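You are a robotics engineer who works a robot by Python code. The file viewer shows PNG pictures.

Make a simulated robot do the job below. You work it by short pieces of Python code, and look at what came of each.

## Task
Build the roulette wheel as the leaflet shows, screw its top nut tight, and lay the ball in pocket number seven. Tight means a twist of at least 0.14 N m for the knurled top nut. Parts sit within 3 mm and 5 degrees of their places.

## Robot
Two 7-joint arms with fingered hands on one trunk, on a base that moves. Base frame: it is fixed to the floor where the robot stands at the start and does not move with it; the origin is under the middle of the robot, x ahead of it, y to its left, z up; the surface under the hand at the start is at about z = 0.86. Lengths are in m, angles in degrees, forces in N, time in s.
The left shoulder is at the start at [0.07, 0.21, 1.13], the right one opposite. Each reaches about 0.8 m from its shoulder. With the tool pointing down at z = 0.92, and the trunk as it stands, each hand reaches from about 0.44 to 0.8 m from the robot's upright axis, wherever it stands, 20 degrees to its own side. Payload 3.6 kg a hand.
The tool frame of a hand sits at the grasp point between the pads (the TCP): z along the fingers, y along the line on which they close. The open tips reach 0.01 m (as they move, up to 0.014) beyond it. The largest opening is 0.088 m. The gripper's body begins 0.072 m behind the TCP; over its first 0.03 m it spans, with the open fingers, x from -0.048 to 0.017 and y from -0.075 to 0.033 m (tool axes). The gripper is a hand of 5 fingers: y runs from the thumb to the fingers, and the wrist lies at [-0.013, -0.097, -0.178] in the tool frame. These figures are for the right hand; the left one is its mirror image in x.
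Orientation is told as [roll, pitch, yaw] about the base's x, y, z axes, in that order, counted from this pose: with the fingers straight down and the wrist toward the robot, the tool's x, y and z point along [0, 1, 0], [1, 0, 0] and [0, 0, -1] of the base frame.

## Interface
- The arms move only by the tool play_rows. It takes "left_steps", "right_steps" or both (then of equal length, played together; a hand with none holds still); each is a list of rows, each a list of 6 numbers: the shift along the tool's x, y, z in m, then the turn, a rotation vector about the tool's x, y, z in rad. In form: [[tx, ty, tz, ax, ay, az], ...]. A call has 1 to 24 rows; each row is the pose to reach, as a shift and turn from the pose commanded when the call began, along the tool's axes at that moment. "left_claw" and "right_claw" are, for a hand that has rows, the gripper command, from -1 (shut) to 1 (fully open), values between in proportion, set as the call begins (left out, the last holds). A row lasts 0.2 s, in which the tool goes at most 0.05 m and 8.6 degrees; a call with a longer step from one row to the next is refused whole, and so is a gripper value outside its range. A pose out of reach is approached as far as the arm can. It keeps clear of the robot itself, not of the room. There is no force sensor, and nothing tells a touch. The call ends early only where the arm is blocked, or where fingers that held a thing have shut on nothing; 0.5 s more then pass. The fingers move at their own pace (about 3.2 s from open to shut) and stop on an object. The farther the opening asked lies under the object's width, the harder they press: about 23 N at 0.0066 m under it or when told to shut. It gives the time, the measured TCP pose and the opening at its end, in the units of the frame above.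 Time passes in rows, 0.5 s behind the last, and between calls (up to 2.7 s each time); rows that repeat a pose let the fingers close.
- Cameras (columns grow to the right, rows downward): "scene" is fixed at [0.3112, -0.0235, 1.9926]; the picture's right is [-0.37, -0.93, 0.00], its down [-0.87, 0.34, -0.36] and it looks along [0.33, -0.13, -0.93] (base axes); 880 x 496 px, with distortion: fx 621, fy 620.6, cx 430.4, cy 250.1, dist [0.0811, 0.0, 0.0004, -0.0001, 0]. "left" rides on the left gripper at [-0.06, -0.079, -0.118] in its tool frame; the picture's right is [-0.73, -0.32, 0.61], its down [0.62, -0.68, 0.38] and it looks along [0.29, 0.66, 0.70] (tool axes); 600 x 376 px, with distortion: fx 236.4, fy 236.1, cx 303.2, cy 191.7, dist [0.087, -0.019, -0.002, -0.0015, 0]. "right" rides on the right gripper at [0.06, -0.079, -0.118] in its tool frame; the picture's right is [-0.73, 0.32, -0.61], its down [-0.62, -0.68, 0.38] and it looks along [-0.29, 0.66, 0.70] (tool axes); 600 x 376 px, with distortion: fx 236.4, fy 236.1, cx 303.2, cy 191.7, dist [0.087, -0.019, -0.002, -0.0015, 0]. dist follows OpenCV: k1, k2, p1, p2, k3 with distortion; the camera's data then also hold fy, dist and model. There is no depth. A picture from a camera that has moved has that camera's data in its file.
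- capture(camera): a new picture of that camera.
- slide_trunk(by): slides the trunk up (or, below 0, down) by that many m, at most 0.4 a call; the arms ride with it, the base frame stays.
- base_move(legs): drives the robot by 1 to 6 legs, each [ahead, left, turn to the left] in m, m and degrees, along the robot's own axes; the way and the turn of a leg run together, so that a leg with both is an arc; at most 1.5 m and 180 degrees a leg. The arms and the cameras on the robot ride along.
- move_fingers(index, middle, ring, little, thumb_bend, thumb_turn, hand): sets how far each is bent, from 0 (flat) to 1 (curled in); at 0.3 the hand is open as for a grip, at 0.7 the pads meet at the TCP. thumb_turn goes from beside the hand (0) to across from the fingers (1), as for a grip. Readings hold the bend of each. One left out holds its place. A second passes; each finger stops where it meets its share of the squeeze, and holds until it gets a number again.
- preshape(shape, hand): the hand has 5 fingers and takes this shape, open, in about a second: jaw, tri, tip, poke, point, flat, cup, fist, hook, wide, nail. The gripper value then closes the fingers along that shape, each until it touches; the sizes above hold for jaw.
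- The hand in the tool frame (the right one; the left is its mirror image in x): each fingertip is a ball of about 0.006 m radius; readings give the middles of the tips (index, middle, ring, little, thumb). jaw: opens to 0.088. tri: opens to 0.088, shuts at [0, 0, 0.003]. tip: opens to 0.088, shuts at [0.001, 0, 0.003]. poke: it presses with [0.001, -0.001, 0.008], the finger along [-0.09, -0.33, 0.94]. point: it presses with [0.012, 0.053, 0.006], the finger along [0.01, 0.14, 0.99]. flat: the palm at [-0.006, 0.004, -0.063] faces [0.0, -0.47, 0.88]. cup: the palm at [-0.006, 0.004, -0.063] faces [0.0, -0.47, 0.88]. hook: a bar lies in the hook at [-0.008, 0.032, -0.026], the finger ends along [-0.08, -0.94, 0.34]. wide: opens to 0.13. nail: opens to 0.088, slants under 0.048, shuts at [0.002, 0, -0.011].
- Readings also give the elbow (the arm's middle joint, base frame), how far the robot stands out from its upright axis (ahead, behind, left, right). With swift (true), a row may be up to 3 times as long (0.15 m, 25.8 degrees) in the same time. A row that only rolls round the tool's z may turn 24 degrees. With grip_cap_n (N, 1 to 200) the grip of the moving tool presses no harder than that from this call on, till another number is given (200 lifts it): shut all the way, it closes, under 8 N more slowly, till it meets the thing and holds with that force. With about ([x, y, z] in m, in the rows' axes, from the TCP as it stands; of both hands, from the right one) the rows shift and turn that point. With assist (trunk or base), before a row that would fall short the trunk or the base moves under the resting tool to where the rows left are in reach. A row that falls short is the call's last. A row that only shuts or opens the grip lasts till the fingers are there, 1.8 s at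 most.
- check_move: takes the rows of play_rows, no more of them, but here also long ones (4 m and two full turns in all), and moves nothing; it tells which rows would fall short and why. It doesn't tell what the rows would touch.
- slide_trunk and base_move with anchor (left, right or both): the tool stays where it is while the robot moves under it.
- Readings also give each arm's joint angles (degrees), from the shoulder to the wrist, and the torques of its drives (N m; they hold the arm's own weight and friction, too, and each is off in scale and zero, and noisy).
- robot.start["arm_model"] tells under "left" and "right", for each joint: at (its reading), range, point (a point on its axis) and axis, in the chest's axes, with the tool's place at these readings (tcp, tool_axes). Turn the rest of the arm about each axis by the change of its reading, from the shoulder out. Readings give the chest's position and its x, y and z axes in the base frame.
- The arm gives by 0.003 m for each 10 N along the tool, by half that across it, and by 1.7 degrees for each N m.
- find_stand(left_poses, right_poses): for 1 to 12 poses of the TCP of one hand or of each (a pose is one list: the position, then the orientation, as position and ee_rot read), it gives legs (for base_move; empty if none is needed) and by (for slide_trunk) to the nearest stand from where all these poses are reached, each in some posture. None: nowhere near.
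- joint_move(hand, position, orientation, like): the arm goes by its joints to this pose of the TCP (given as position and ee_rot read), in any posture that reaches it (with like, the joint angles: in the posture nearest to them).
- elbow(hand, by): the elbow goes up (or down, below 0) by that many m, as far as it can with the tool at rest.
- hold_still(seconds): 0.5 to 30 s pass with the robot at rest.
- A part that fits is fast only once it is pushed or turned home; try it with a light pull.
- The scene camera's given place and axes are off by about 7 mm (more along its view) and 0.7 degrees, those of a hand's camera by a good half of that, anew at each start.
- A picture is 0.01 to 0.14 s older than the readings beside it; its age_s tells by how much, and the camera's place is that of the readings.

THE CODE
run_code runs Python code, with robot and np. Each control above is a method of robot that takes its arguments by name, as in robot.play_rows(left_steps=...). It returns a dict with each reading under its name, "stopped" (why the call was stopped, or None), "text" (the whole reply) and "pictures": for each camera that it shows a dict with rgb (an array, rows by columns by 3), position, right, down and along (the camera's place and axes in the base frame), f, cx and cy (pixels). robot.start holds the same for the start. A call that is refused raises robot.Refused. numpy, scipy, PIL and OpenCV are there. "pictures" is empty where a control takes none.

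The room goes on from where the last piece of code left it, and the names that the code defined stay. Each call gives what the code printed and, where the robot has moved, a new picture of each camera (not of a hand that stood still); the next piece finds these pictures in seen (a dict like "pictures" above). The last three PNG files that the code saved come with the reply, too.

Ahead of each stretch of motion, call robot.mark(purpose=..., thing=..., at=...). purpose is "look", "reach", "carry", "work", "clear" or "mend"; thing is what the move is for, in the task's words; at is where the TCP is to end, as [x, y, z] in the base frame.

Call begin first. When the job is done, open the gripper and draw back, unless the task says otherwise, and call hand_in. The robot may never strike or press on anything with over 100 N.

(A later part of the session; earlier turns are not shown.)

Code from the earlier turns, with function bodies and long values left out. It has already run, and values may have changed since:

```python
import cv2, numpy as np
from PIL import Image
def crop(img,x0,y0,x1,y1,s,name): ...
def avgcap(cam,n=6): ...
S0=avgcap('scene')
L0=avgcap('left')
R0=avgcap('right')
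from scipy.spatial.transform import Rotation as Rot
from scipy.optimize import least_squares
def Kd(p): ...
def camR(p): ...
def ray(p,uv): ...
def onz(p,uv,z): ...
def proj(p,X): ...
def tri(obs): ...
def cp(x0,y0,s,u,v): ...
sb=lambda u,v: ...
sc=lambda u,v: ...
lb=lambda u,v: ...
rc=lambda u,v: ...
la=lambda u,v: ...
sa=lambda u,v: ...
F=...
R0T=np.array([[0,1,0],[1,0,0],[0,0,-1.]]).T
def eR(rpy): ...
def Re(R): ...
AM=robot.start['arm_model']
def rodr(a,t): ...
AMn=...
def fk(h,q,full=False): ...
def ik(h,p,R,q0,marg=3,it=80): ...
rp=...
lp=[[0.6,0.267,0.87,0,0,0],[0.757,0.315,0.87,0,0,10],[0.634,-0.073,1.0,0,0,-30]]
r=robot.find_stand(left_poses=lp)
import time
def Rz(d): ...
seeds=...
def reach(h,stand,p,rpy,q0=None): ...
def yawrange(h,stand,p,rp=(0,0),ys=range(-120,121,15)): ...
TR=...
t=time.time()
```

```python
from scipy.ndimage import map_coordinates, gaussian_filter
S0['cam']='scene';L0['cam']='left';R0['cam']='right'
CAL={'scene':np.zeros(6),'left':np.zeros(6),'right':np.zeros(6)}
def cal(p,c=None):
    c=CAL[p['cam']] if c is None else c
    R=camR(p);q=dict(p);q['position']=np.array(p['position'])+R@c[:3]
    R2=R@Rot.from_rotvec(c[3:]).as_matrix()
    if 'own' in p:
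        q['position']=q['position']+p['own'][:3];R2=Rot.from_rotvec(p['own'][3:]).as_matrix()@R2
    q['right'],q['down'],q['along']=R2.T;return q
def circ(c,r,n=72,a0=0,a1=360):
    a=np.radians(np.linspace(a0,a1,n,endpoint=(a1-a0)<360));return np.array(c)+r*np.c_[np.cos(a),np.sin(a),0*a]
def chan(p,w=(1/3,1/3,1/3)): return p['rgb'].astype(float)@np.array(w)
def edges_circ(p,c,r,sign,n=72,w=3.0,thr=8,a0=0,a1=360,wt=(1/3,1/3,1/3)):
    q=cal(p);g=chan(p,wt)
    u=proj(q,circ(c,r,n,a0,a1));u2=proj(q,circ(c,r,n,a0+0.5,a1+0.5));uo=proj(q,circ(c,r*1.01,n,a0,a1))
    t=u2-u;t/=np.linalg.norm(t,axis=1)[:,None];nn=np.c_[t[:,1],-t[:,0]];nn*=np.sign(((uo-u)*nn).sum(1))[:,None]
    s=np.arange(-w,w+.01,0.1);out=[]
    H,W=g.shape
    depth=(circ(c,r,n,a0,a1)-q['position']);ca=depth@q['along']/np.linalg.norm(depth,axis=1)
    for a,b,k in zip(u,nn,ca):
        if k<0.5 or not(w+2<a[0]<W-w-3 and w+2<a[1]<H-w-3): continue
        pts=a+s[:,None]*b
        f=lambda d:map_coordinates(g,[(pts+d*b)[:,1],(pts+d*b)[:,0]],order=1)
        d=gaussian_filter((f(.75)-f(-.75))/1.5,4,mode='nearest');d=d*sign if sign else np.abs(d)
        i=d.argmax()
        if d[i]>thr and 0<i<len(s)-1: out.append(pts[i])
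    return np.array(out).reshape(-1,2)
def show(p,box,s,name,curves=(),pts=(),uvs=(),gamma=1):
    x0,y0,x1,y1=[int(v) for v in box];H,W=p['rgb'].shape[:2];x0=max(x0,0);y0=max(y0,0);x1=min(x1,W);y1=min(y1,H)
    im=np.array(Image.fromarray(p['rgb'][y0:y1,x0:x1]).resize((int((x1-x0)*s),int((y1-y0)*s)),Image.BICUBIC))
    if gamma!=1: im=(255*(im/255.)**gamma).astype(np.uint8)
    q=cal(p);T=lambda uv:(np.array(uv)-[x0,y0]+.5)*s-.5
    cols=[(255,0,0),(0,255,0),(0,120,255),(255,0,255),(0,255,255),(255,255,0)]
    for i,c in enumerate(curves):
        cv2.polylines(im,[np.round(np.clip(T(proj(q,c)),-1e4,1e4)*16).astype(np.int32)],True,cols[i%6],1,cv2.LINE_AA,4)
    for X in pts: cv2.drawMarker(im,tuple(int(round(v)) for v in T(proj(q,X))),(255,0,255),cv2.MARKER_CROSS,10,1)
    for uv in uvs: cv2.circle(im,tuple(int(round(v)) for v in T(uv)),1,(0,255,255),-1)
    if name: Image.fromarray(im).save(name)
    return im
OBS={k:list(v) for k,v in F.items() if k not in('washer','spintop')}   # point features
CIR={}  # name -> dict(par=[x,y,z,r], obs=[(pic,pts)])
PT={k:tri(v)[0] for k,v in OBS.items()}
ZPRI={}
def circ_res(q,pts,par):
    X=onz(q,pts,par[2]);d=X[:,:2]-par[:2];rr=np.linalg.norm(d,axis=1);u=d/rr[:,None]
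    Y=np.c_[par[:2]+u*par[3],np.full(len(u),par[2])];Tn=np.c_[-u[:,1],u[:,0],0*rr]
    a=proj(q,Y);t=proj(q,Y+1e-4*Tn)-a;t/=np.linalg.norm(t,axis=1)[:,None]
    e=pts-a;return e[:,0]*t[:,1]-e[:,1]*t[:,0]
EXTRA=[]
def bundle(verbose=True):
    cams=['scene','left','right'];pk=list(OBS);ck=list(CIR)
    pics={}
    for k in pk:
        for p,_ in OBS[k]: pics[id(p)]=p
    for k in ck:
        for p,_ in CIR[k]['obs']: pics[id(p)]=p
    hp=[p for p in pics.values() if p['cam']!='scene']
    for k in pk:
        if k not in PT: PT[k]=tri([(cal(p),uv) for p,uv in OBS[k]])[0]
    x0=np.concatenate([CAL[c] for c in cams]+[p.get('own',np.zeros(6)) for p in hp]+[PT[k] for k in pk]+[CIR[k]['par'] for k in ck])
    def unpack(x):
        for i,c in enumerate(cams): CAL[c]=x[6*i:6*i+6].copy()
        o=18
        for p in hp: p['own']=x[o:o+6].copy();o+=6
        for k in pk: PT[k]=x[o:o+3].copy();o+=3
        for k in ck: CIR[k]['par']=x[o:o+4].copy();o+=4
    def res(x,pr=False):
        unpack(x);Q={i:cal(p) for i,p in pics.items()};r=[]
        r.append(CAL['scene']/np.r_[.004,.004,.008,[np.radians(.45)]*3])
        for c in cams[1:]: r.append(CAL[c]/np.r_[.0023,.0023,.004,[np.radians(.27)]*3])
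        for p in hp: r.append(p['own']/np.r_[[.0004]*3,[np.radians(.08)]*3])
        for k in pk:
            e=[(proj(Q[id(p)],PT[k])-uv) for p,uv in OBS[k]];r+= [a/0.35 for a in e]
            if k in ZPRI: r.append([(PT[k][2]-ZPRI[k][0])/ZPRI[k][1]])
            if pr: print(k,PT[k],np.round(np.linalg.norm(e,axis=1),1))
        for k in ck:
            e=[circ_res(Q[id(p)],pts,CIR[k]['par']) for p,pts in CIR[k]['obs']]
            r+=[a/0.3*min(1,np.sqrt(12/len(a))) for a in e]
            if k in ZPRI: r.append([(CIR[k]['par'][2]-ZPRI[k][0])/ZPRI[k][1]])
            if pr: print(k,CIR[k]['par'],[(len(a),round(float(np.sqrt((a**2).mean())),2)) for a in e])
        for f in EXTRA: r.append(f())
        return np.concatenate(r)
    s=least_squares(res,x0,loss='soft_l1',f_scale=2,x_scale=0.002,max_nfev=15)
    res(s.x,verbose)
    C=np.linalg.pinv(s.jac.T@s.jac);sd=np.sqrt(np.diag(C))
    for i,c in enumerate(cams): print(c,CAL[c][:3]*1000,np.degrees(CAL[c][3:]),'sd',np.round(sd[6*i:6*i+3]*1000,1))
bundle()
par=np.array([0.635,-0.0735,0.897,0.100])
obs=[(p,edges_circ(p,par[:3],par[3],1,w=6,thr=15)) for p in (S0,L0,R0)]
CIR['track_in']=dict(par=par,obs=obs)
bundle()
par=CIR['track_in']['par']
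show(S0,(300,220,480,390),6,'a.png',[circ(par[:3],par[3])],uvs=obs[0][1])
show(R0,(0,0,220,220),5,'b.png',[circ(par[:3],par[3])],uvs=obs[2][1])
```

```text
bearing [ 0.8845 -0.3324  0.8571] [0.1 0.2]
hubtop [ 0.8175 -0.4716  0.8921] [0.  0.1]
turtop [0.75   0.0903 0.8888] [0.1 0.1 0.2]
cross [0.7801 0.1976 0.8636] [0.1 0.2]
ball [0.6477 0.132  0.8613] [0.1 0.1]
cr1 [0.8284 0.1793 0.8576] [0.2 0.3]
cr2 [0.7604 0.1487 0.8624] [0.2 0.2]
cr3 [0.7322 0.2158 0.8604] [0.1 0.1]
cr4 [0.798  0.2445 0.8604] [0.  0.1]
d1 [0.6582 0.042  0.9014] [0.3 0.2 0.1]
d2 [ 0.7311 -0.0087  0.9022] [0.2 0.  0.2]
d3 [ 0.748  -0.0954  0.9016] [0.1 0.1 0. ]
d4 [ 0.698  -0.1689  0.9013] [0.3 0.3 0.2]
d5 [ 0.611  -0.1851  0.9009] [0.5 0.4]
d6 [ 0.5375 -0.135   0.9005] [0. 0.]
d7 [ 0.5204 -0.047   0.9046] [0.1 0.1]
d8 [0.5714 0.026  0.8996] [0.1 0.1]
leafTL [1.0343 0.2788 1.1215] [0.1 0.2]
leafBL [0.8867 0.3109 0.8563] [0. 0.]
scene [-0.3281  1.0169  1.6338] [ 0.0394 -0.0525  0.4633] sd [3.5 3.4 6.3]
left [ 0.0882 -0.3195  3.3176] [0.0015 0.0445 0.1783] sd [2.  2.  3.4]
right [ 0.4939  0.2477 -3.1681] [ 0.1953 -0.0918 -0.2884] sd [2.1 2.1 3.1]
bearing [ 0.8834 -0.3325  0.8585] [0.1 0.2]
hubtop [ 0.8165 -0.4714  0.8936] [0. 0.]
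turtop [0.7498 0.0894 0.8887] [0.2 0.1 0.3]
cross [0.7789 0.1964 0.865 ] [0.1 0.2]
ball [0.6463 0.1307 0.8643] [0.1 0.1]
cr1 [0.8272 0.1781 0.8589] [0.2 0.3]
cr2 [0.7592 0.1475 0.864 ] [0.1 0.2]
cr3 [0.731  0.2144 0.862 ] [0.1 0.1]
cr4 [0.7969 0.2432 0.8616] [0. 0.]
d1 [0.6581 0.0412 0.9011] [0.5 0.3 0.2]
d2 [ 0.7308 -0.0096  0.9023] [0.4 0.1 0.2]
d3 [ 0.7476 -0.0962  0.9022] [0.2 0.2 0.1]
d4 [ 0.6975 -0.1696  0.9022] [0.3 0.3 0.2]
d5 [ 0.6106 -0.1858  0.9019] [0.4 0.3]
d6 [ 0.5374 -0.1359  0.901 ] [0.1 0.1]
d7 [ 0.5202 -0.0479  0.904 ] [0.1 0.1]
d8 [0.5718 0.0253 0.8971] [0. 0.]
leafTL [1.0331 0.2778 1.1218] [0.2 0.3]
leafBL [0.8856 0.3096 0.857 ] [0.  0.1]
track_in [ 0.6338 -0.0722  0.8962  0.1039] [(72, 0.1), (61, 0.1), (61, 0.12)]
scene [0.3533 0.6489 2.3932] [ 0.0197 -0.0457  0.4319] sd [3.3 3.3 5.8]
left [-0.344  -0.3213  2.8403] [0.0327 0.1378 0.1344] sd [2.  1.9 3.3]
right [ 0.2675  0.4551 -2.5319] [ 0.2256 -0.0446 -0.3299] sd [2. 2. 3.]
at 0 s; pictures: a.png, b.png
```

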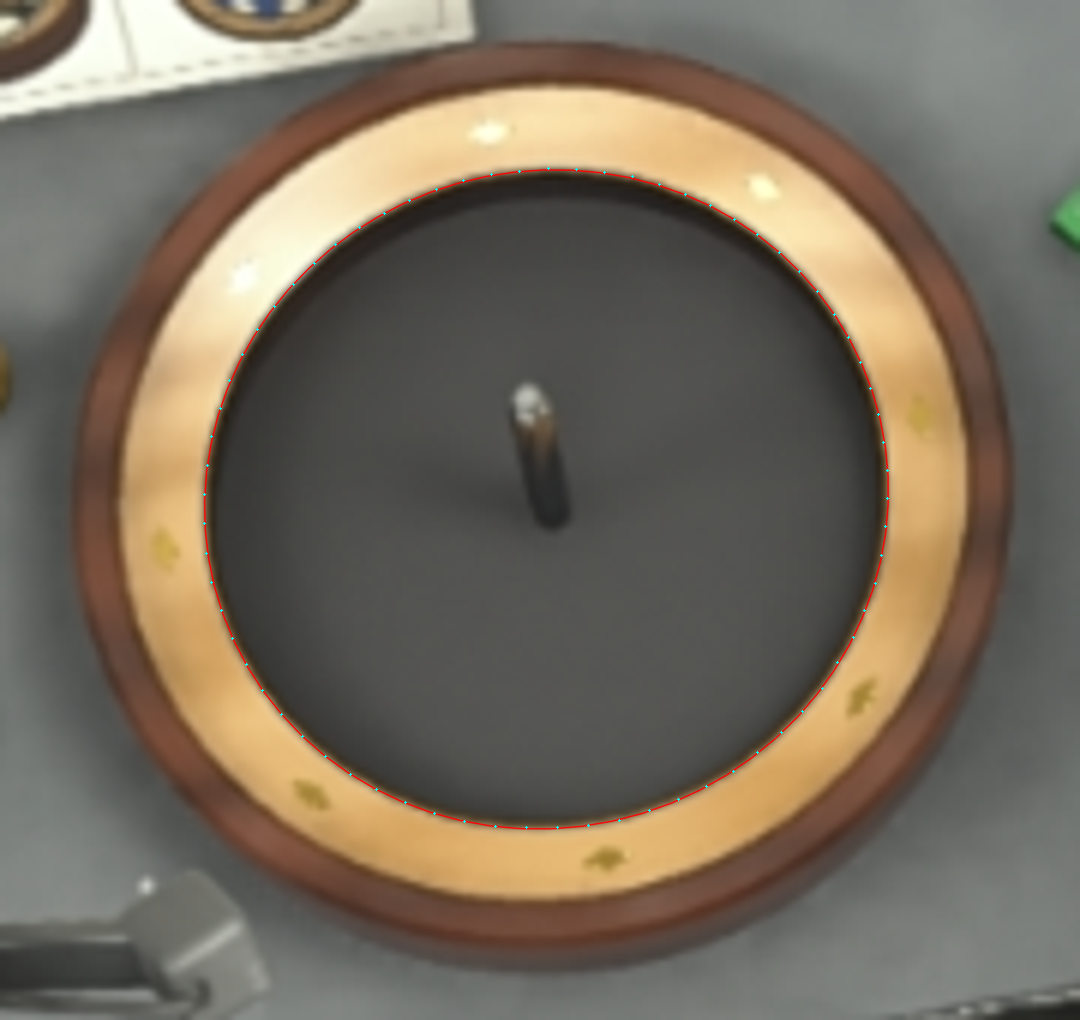

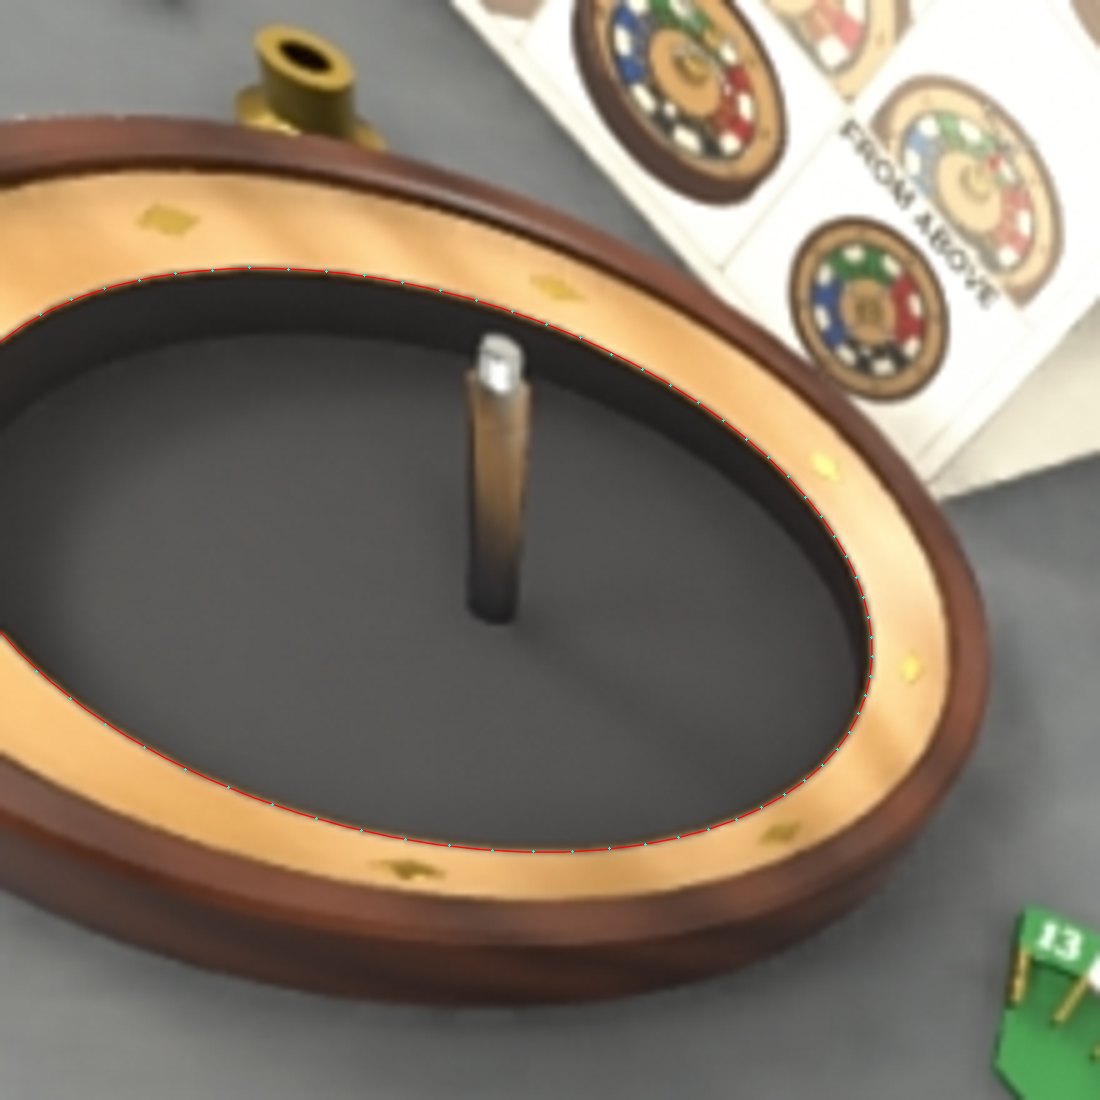

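```python
def addcirc(name,par,pics,sign,**kw):
    par=np.array(par,float)
    obs=[(p,edges_circ(p,par[:3],par[3],sign,**kw)) for p in pics]
    obs=[o for o in obs if len(o[1])>3]
    if name in CIR: CIR[name]['obs']=[o for o in CIR[name]['obs'] if all(o[0] is not p for p in pics)]+obs
    else: CIR[name]=dict(par=par,obs=obs)
    return obs
w=onz(cal(R0),rc(630,976),0.86);print(w,onz(cal(S0),sb(684,931),0.86))
addcirc('washer',np.r_[w,0.0225],[S0,R0],-1,n=36,thr=15)
h=PT['hubtop']
addcirc('rotor_rim',[h[0],h[1],0.864,0.097],[S0],-1,thr=15,w=4)
addcirc('rotor_rim',[h[0],h[1],0.864,0.097],[R0],-1,thr=15,w=4,a0=20,a1=260)
bundle()
c=CIR['track_in']['par']
cs=[circ(CIR[k]['par'][:3],CIR[k]['par'][3]) for k in CIR]
show(R0,(150,150,350,330),6,'a.png',cs)
sp=lambda z,r:circ([c[0],c[1],z],r)
cs=[sp(0.872,0.005),sp(0.975,0.005),sp(0.988,0.0035),sp(0.872,0.104),sp(0.856,0.137),sp(0.915,0.14)]
show(R0,(0,0,220,220),5,'b.png',cs)
show(L0,(380,60,600,280),5,'c.png',cs)
```

```text
[ 0.493  -0.3342  0.86  ] [ 0.4942 -0.3345  0.86  ]
bearing [ 0.8813 -0.3317  0.861 ] [0.1 0.2]
hubtop [ 0.8145 -0.4698  0.8963] [0.1 0.1]
turtop [0.749  0.0893 0.8897] [0.1 0.2 0.3]
cross [0.7783 0.1961 0.8659] [0.1 0.2]
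ball [0.6459 0.1306 0.865 ] [0.1 0.1]
cr1 [0.8264 0.1778 0.8598] [0.2 0.3]
cr2 [0.7586 0.1473 0.8649] [0.2 0.2]
cr3 [0.7305 0.2142 0.8628] [0.  0.1]
cr4 [0.7963 0.2429 0.8625] [0. 0.]
d1 [0.6576 0.0412 0.9019] [0.5 0.3 0.1]
d2 [ 0.7301 -0.0095  0.9032] [0.3 0.1 0.2]
d3 [ 0.7468 -0.0961  0.9032] [0.2 0.2 0.1]
d4 [ 0.6968 -0.1694  0.9031] [0.2 0.3 0.2]
d5 [ 0.6101 -0.1856  0.9027] [0.3 0.3]
d6 [ 0.5372 -0.1357  0.9013] [0.2 0.1]
d7 [ 0.5199 -0.0478  0.9049] [0.1 0.1]
d8 [0.5713 0.0253 0.8983] [0. 0.]
leafTL [1.0323 0.2771 1.1223] [0.2 0.3]
leafBL [0.8849 0.3091 0.8579] [0.  0.1]
track_in [ 0.6333 -0.0721  0.8969  0.1038] [(72, 0.1), (61, 0.1), (61, 0.11)]
washer [ 0.4936 -0.3338  0.8616  0.0234] [(36, 0.09), (36, 0.09)]
rotor_rim [ 0.8138 -0.4693  0.8669  0.1015] [(72, 0.1), (72, 0.35)]
scene [ 0.2782 -0.1132  2.9243] [-0.0393 -0.0391  0.4665] sd [3.  3.1 5.8]
left [-0.4435 -0.3384  2.4737] [0.0365 0.1448 0.1611] sd [2.  1.9 3.2]
right [ 0.0547  0.6552 -2.6091] [ 0.2988 -0.0424 -0.3537] sd [1.9 2.  2.9]
at 0 s; pictures: a.png, b.png, c.png
```

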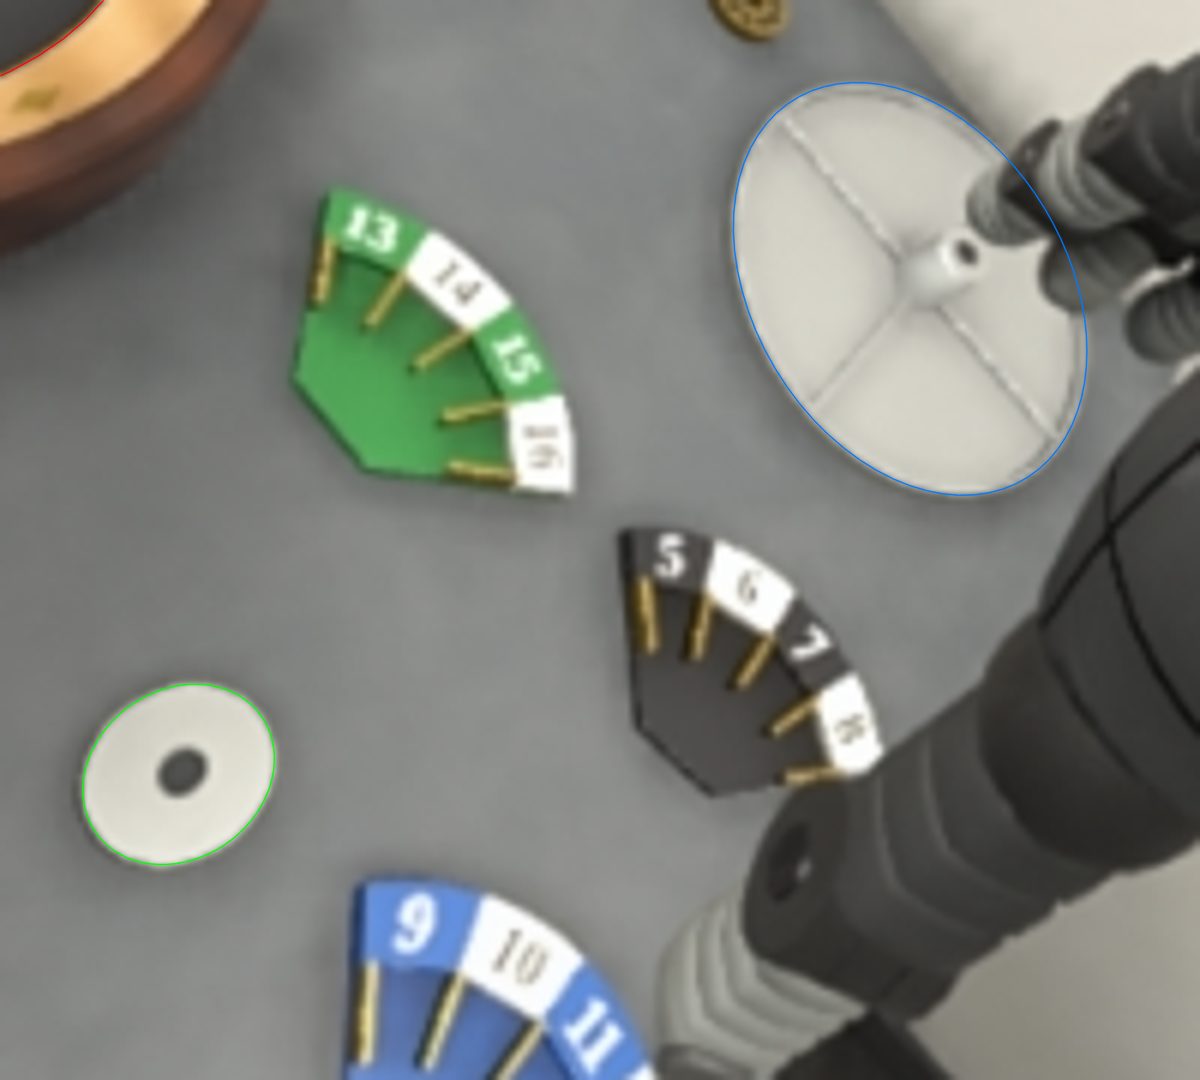

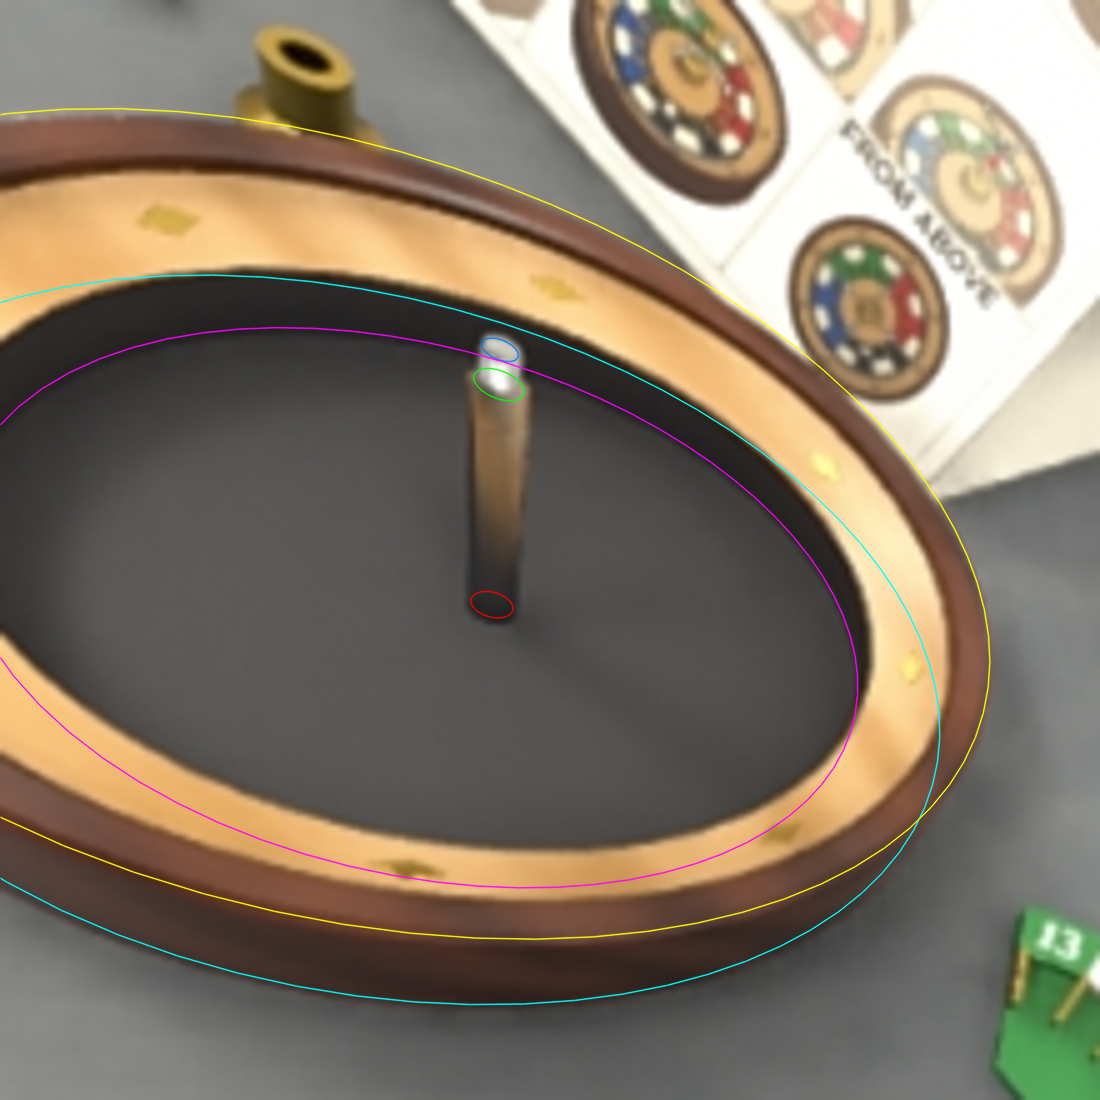

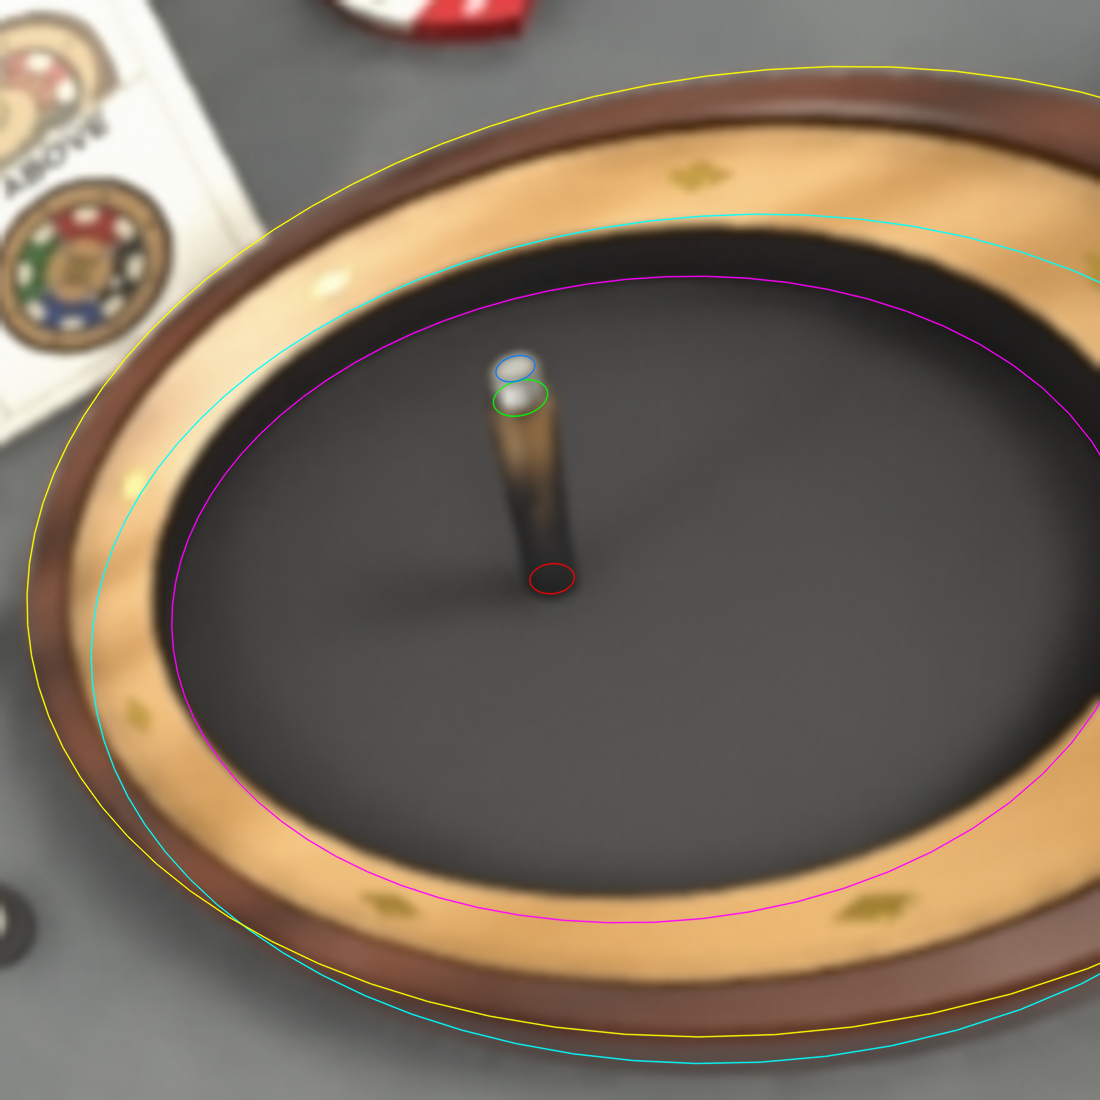

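```python
from scipy.spatial.transform import Slerp
ST={k:v for k,v in robot.start.items() if k not in('pictures','arm_model')}
def upd(r):
    for k,v in r.items():
        if k!='pictures': ST[k]=v
    if r.get('stopped'): print('STOPPED:',r['stopped'])
    return r
def pose(h): return np.array(ST[h+'_position'],float),eR(ST[h+'_ee_rot'])
def st(h,more=False):
    print(h,'t',ST['clock'],ST[h+'_position'],ST[h+'_ee_rot'],'gap',ST[h+'_finger_gap'],'q',ST[h+'_joint angles'],'tq',ST[h+'_joint torques'])
    if more: print('  tips',ST[h+'_fingertips'],'bend',ST[h+'_bend'],'elbow',ST[h+'_elbow'],'chest',ST['chest position'])
def toR(R): return eR(R) if np.ndim(R)==1 else np.array(R)
def path(p0,R0_,wps,v=0.04,w=7.0,blend=0.03,nmin=1,ramp=2.0):
    Ps=[np.array(p0,float)]+[np.array(a,float) for a,b in wps];Rs=[R0_]+[toR(b) for a,b in wps]
    c=[0]
    for i in range(1,len(Ps)):
        c.append(c[-1]+max(np.linalg.norm(Ps[i]-Ps[i-1])/v,np.degrees(Rot.from_matrix(Rs[i]@Rs[i-1].T).magnitude())/w,1e-3))
    c=np.array(c);T=c[-1];s=np.linspace(0,T,400)
    X=np.c_[[np.interp(s,c,np.array(Ps)[:,k]) for k in range(3)]].T
    sl=Slerp(c,Rot.from_matrix(np.array(Rs)))
    if len(wps)>1 and blend>0:
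        k=min(int(blend/v/T*400),190)
        if k>1:
            Xp=np.r_[2*X[0]-X[k:0:-1],X,2*X[-1]-X[-2:-k-2:-1]];ker=np.ones(2*k+1)/(2*k+1)
            X=np.c_[[np.convolve(Xp[:,j],ker,'valid') for j in range(3)]].T
    rp=min(ramp,max(T,0.5));n=max(int(np.ceil(T+rp)),nmin)
    tt=np.linspace(0,n,1000);vel=np.minimum(1,np.minimum(tt,n-tt)/rp+1e-6);u=np.cumsum(vel);u=u/u[-1]*T
    us=np.interp(np.arange(1,n+1),tt,u);us[-1]=T
    return [(np.array([np.interp(a,s,X[:,j]) for j in range(3)]),sl(min(a,T)).as_matrix()) for a in us]
def torows(p0,R0_,ps): return [[float(x) for x in np.r_[R0_.T@(p-p0),Rot.from_matrix(R0_.T@R).as_rotvec()]] for p,R in ps]
CMD={h:pose(h) for h in('left','right')}
def play(h,ps,base,claw=None,**kw):
    p0,Rr=base
    for i in range(0,len(ps),24):
        ch=ps[i:i+24];a={h+'_steps':torows(p0,Rr,ch)}
        if claw is not None and i==0: a[h+'_claw']=float(claw)
        r=upd(robot.play_rows(**a,**kw));p0,Rr=ch[-1];CMD[h]=(p0,Rr)
        if r['stopped']: CMD[h]=pose(h);print(r['text'][:600]);break
    return r
def go(h,wps,claw=None,frm='meas',v=0.04,w=7.0,blend=0.03,nmin=1,check=False,**kw):
    base=pose(h) if frm=='meas' else CMD[h]
    ps=path(*base,wps,v,w,blend,nmin)
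    if check:
        st_=max(1,int(np.ceil(len(ps)/24)));pp=ps[::-1][::st_][::-1]
        print(len(ps),'rows;',robot.check_move(**{h+'_steps':torows(*base,pp)})['text']);return
    r=play(h,ps,base,claw,**kw);st(h);return r
def rel(h,d,claw=None,v=0.01,nmin=1,**kw):
    p,R=CMD[h];return go(h,[(p+np.array(d),R)],claw,'cmd',v=v,nmin=nmin,**kw)
def grip(h,claw,n=1,**kw):
    r=upd(robot.play_rows(**{h+'_steps':[[0.]*6]*n,h+'_claw':float(claw)},**kw));st(h,True);return r
def cl(gap): return float(np.clip(gap/0.088*2-1,-1,1))
def snap(cam,n=3):
    p=avgcap(cam,n);p['cam']=cam
    if cam!='scene': p['tool']=pose(cam);p['tips']=np.array(ST[cam+'_fingertips'])
    return p
W=CIR['washer']['par']
tgt=[W[0],W[1],0.93]
go('right',[(tgt,[0,0,20])],check=True)
robot.mark(purpose='reach',thing='washer',at=[W[0],W[1],0.868])
upd(robot.preshape(shape='nail',hand='right'));st('right',True)
go('right',[(tgt,[0,0,20])],claw=cl(0.058));st('right',True)
R1=snap('right');S1=snap('scene')
```

```text
9 rows; every row is in reach
right fingertips at the last pose, as now bent (base frame): [[0.538, -0.312, 0.929], [0.544, -0.325, 0.928], [0.549, -0.338, 0.931], [0.551, -0.351, 0.947], [0.447, -0.351, 0.929]]
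right t 0.9 [0.4705, -0.3356, 1.2059] [0.1, 0.2, 0.0] gap 0.0879 q [-4.0, 124.6, 27.7, 103.0, 112.4, -67.5, 28.6] tq [6.65, 8.58, 4.79, -3.37, -0.22, 0.43, -0.01]
  tips [[-0.0006, 0.0492, 0.0019], [-0.0083, -0.0029, -0.0354], [-0.021, -0.0072, -0.0425], [-0.0305, -0.0075, -0.047], [0.0007, -0.0499, 0.001]] bend [0.31, 0.9, 0.92, 0.92, 0.33, 0.97] elbow [0.1074, -0.455, 1.3137] chest [0.0029, -0.0005, 1.1308]
right t 3.9 [0.4957, -0.3329, 0.9311] [-0.1, 0.2, 20.0] gap 0.0578 q [-32.5, 111.9, 16.9, 113.8, 87.7, -31.3, 19.9] tq [8.87, 8.6, 5.57, -1.11, -0.1, 0.39, 0.1]
right t 3.9 [0.4957, -0.3329, 0.9311] [-0.1, 0.2, 20.0] gap 0.0578 q [-32.5, 111.9, 16.9, 113.8, 87.7, -31.3, 19.9] tq [8.87, 8.6, 5.57, -1.11, -0.1, 0.39, 0.1]
  tips [[0.0002, 0.0344, -0.0053], [-0.0075, -0.003, -0.0393], [-0.0207, -0.0067, -0.0459], [-0.0304, -0.0074, -0.0514], [0.0, -0.0352, -0.0047]] bend [0.47, 0.93, 0.95, 0.96, 0.38, 1.0] elbow [0.1588, -0.4923, 1.221] chest [0.0031, -0.0007, 1.1308]
at 4 s; pictures: scene, right
```

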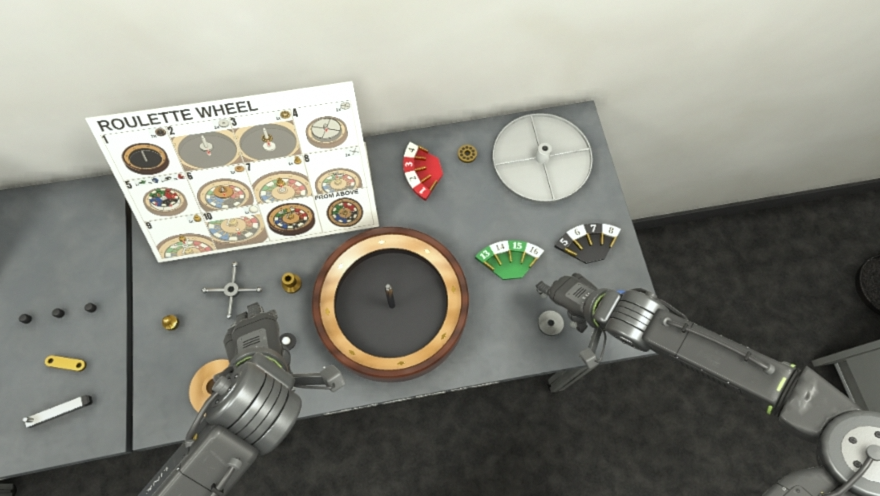

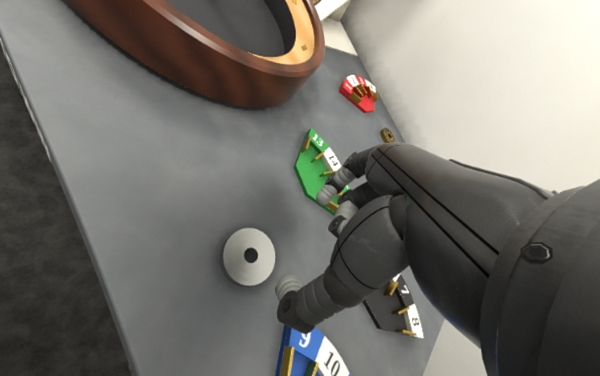

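```python
def sph(p,c,r):
    q=cal(p);d=c-q['position'];d/=np.linalg.norm(d);a=np.cross(d,[0.1,0.2,1]);a/=np.linalg.norm(a);b=np.cross(d,a);t=np.linspace(0,2*np.pi,30)
    return c+r*(np.outer(np.cos(t),a)+np.outer(np.sin(t),b))
def tipc(p,idx=(0,1,4)): return [sph(p,p['tool'][0]+p['tool'][1]@p['tips'][i],0.006) for i in idx]
cs=[circ(CIR[k]['par'][:3],CIR[k]['par'][3]) for k in CIR]
show(R1,(200,150,400,340),6,'a.png',cs+tipc(R1))
show(R1,(220,0,440,220),5,'b.png',cs)
show(S1,(460,200,640,350),6,'c.png',cs,pts=[R1['tool'][0]+R1['tool'][1]@R1['tips'][i] for i in (0,4)])
```

```text
at 4 s; pictures: a.png, b.png, c.png
```

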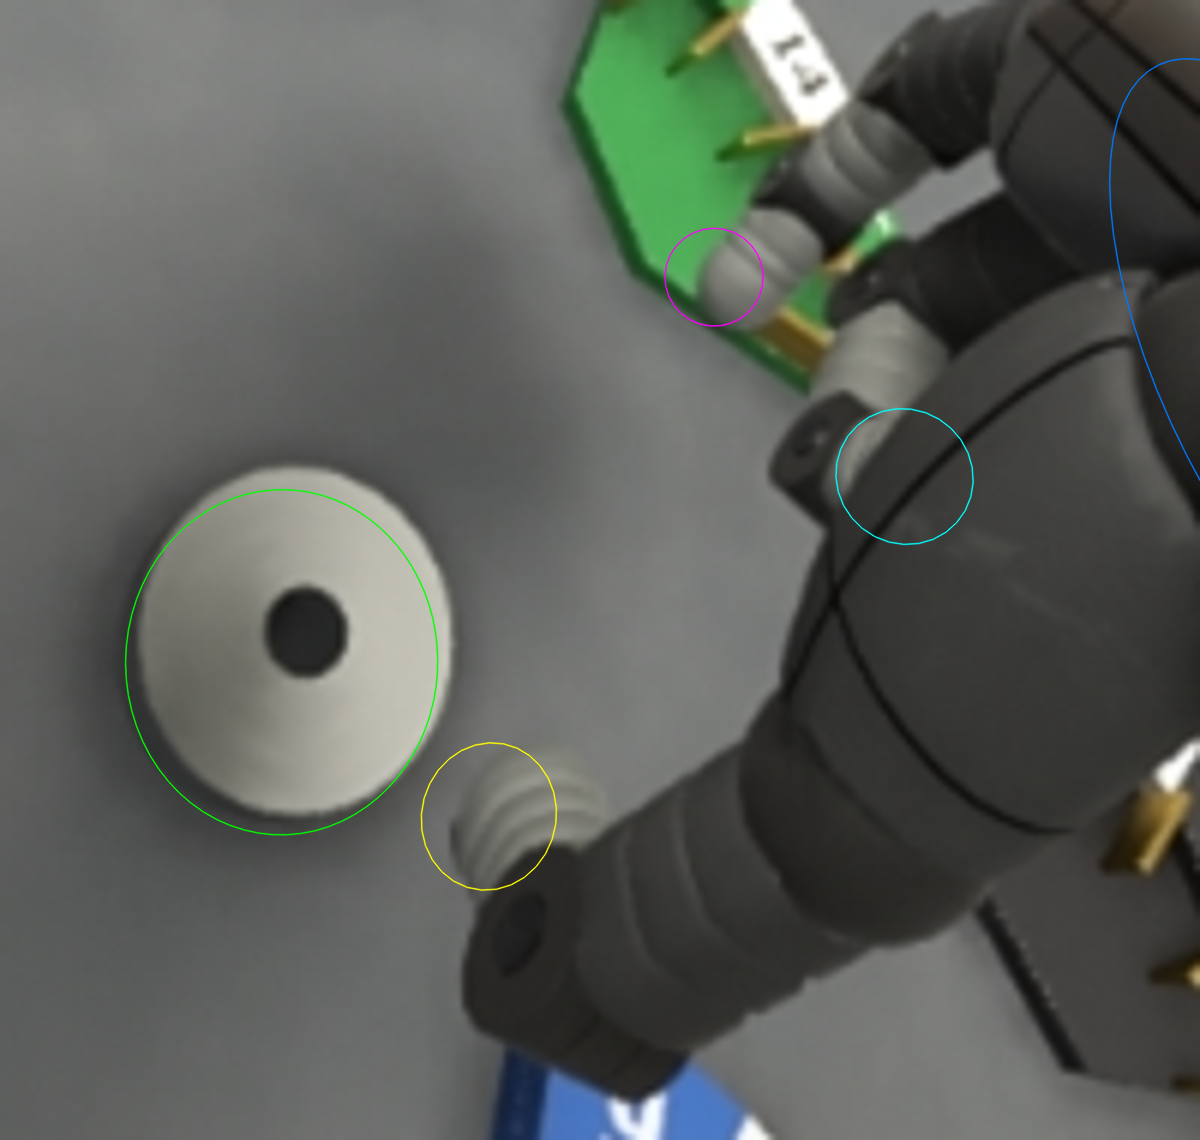

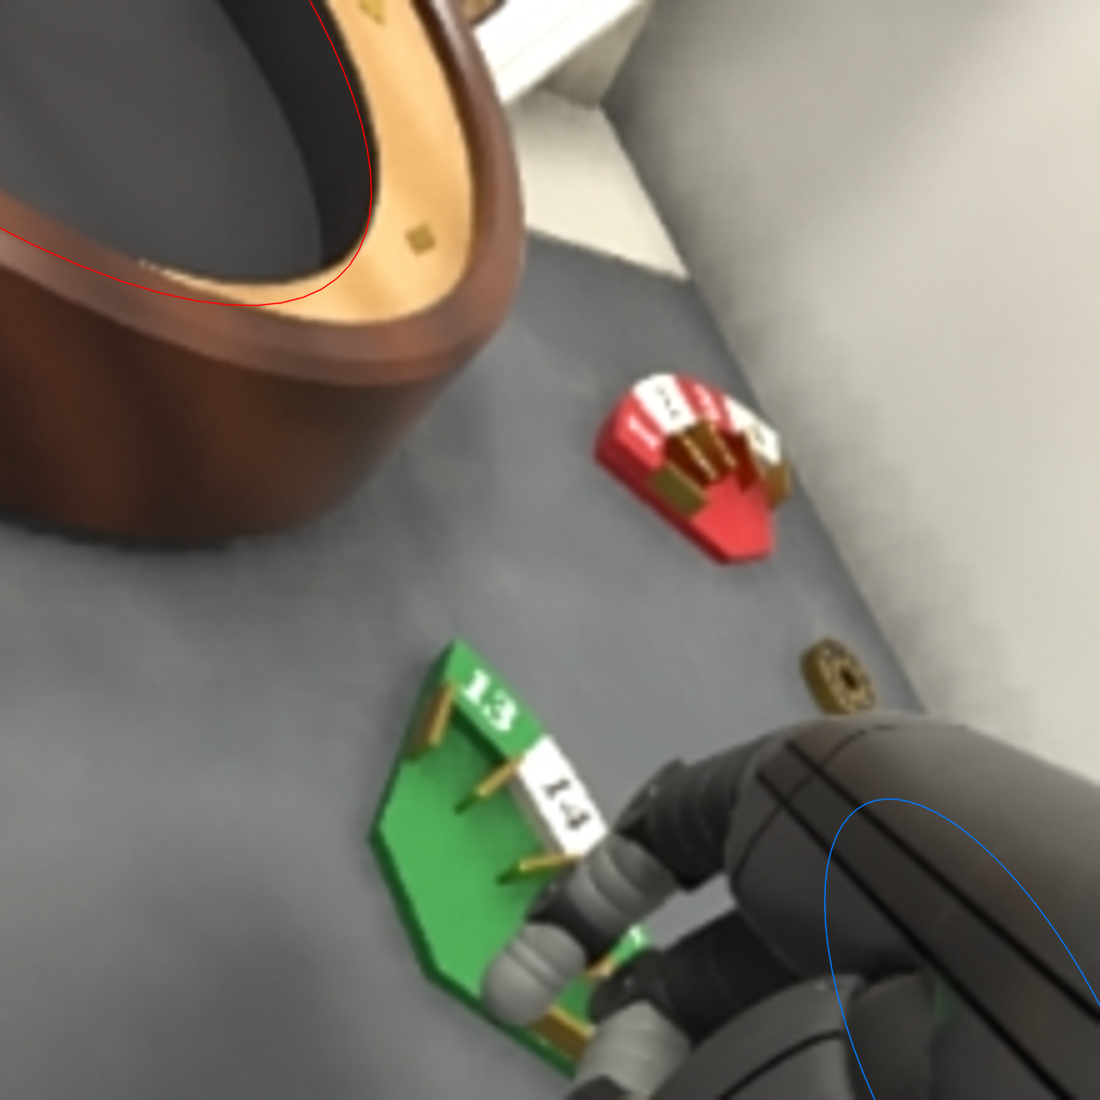

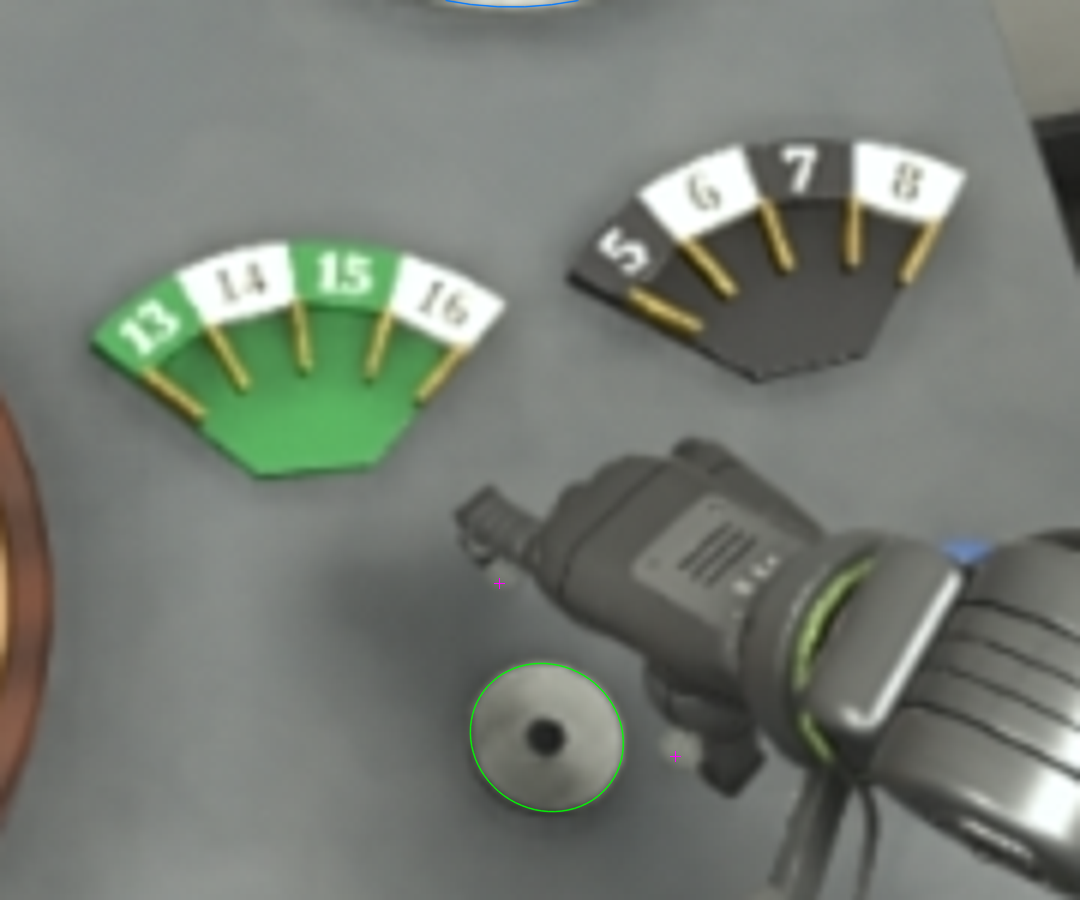

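```python
ra=lambda u,v:cp(200,150,6,u,v); rb=lambda u,v:cp(220,0,5,u,v); r0=lambda u,v:cp(150,150,6,u,v); s1=lambda u,v:cp(460,200,6,u,v)
OBS['bearing'].append((R1,rb(849,678)))
OBS['d4'].append((R1,rb(421,238)))
OBS['g14a']=[(S1,s1(176,274)),(R0,r0(431,231)),(R1,rb(545,735))]
OBS['g14b']=[(S1,s1(287,244)),(R0,r0(511,305))]
OBS['g16a']=[(S1,s1(405,255)),(R0,r0(561,396))]
OBS['g16b']=[(S1,s1(507,302)),(R0,r0(575,493))]
OBS['b6a']=[(S1,s1(639,194)),(R0,r0(718,540))]
OBS['b6b']=[(S1,s1(741,146)),(R0,r0(794,597))]
OBS['b8a']=[(S1,s1(855,142)),(R0,r0(852,672))]
OBS['gin']=[(S1,s1(257,473)),(R0,r0(297,377)),(R1,ra(577,95))]
TIPOBS=[(R1,0,ra(750,277),1.0),(R1,4,ra(520,822),1.5)]
def tipres():
    r=[]
    for p,i,uv,sg in TIPOBS:
        q=dict(p);q.pop('own',None)
        r.append((proj(cal(q),p['tool'][0]+p['tool'][1]@p['tips'][i])-uv)/sg)
    return np.concatenate(r)
EXTRA.append(tipres)
addcirc('washer',CIR['washer']['par'],[R1],-1,n=36,thr=12,w=7)
addcirc('track_in',CIR['track_in']['par'],[R1],1,n=30,thr=25,w=7,a0=-105,a1=-5)
bundle()
cs=[circ(CIR[k]['par'][:3],CIR[k]['par'][3]) for k in CIR]
show(R1,(200,150,400,340),6,'a.png',cs+tipc(R1))
show(R1,(210,215,290,300),12,'b.png',gamma=0.7)
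```

```text
bearing [ 0.8744 -0.3269  0.8668] [0.1 0.3 0.1]
hubtop [ 0.8098 -0.4641  0.899 ] [0.1 0.1]
turtop [0.7448 0.0887 0.8935] [0.1 0.1 0.2]
cross [0.7738 0.1945 0.8697] [0.2 0.2]
ball [0.6428 0.1296 0.8691] [0.1 0.1]
cr1 [0.8215 0.1764 0.8636] [0.2 0.3]
cr2 [0.7543 0.1462 0.8688] [0.2 0.2]
cr3 [0.7266 0.2123 0.8667] [0.  0.1]
cr4 [0.7916 0.2408 0.8663] [0. 0.]
d1 [0.6546 0.0412 0.9051] [0.5 0.3 0.1]
d2 [ 0.7262 -0.009   0.9065] [0.3 0.1 0.2]
d3 [ 0.7428 -0.0946  0.9063] [0.2 0.2 0.1]
d4 [ 0.6932 -0.167   0.9061] [0.3 0.2 0.3 0.3]
d5 [ 0.6078 -0.1832  0.9054] [0.4 0.3]
d6 [ 0.5356 -0.1339  0.904 ] [0.2 0.1]
d7 [ 0.5183 -0.0469  0.9081] [0.1 0. ]
d8 [0.5694 0.0254 0.9009] [0. 0.]
leafTL [1.0254 0.2744 1.1231] [0.2 0.4]
leafBL [0.8793 0.3063 0.8617] [0.1 0.1]
g14a [ 0.6719 -0.2856  0.8699] [0.1 0.1 0.1]
g14b [ 0.6682 -0.3231  0.8691] [0. 0.]
g16a [ 0.6502 -0.356   0.8703] [0. 0.]
g16b [ 0.6237 -0.3793  0.8694] [0. 0.]
b6a [ 0.6404 -0.4333  0.8724] [0. 0.]
b6b [ 0.6462 -0.4751  0.8619] [0. 0.]
b8a [ 0.6313 -0.506   0.8702] [0.1 0.1]
gin [ 0.6034 -0.2841  0.8629] [0.2 0.1 0.1]
track_in [ 0.6306 -0.0709  0.9002  0.1027] [(72, 0.1), (61, 0.1), (61, 0.11), (26, 0.12)]
washer [ 0.4924 -0.3296  0.8656  0.0231] [(36, 0.09), (36, 0.09), (36, 0.09)]
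rotor_rim [ 0.809  -0.4634  0.8702  0.1003] [(72, 0.1), (72, 0.35)]
scene [ 0.6325  0.5151 11.3926] [-0.1411 -0.1028  0.459 ] sd [2.9 2.8 2.7]
left [ 0.2445 -0.      2.4223] [-0.0299  0.1571  0.2034] sd [1.6 1.5 1.8]
right [-3.2312  0.8077 -1.7274] [ 0.4247 -0.1032 -0.2662] sd [0.7 0.8 1.8]
at 4 s; pictures: a.png, b.png
```

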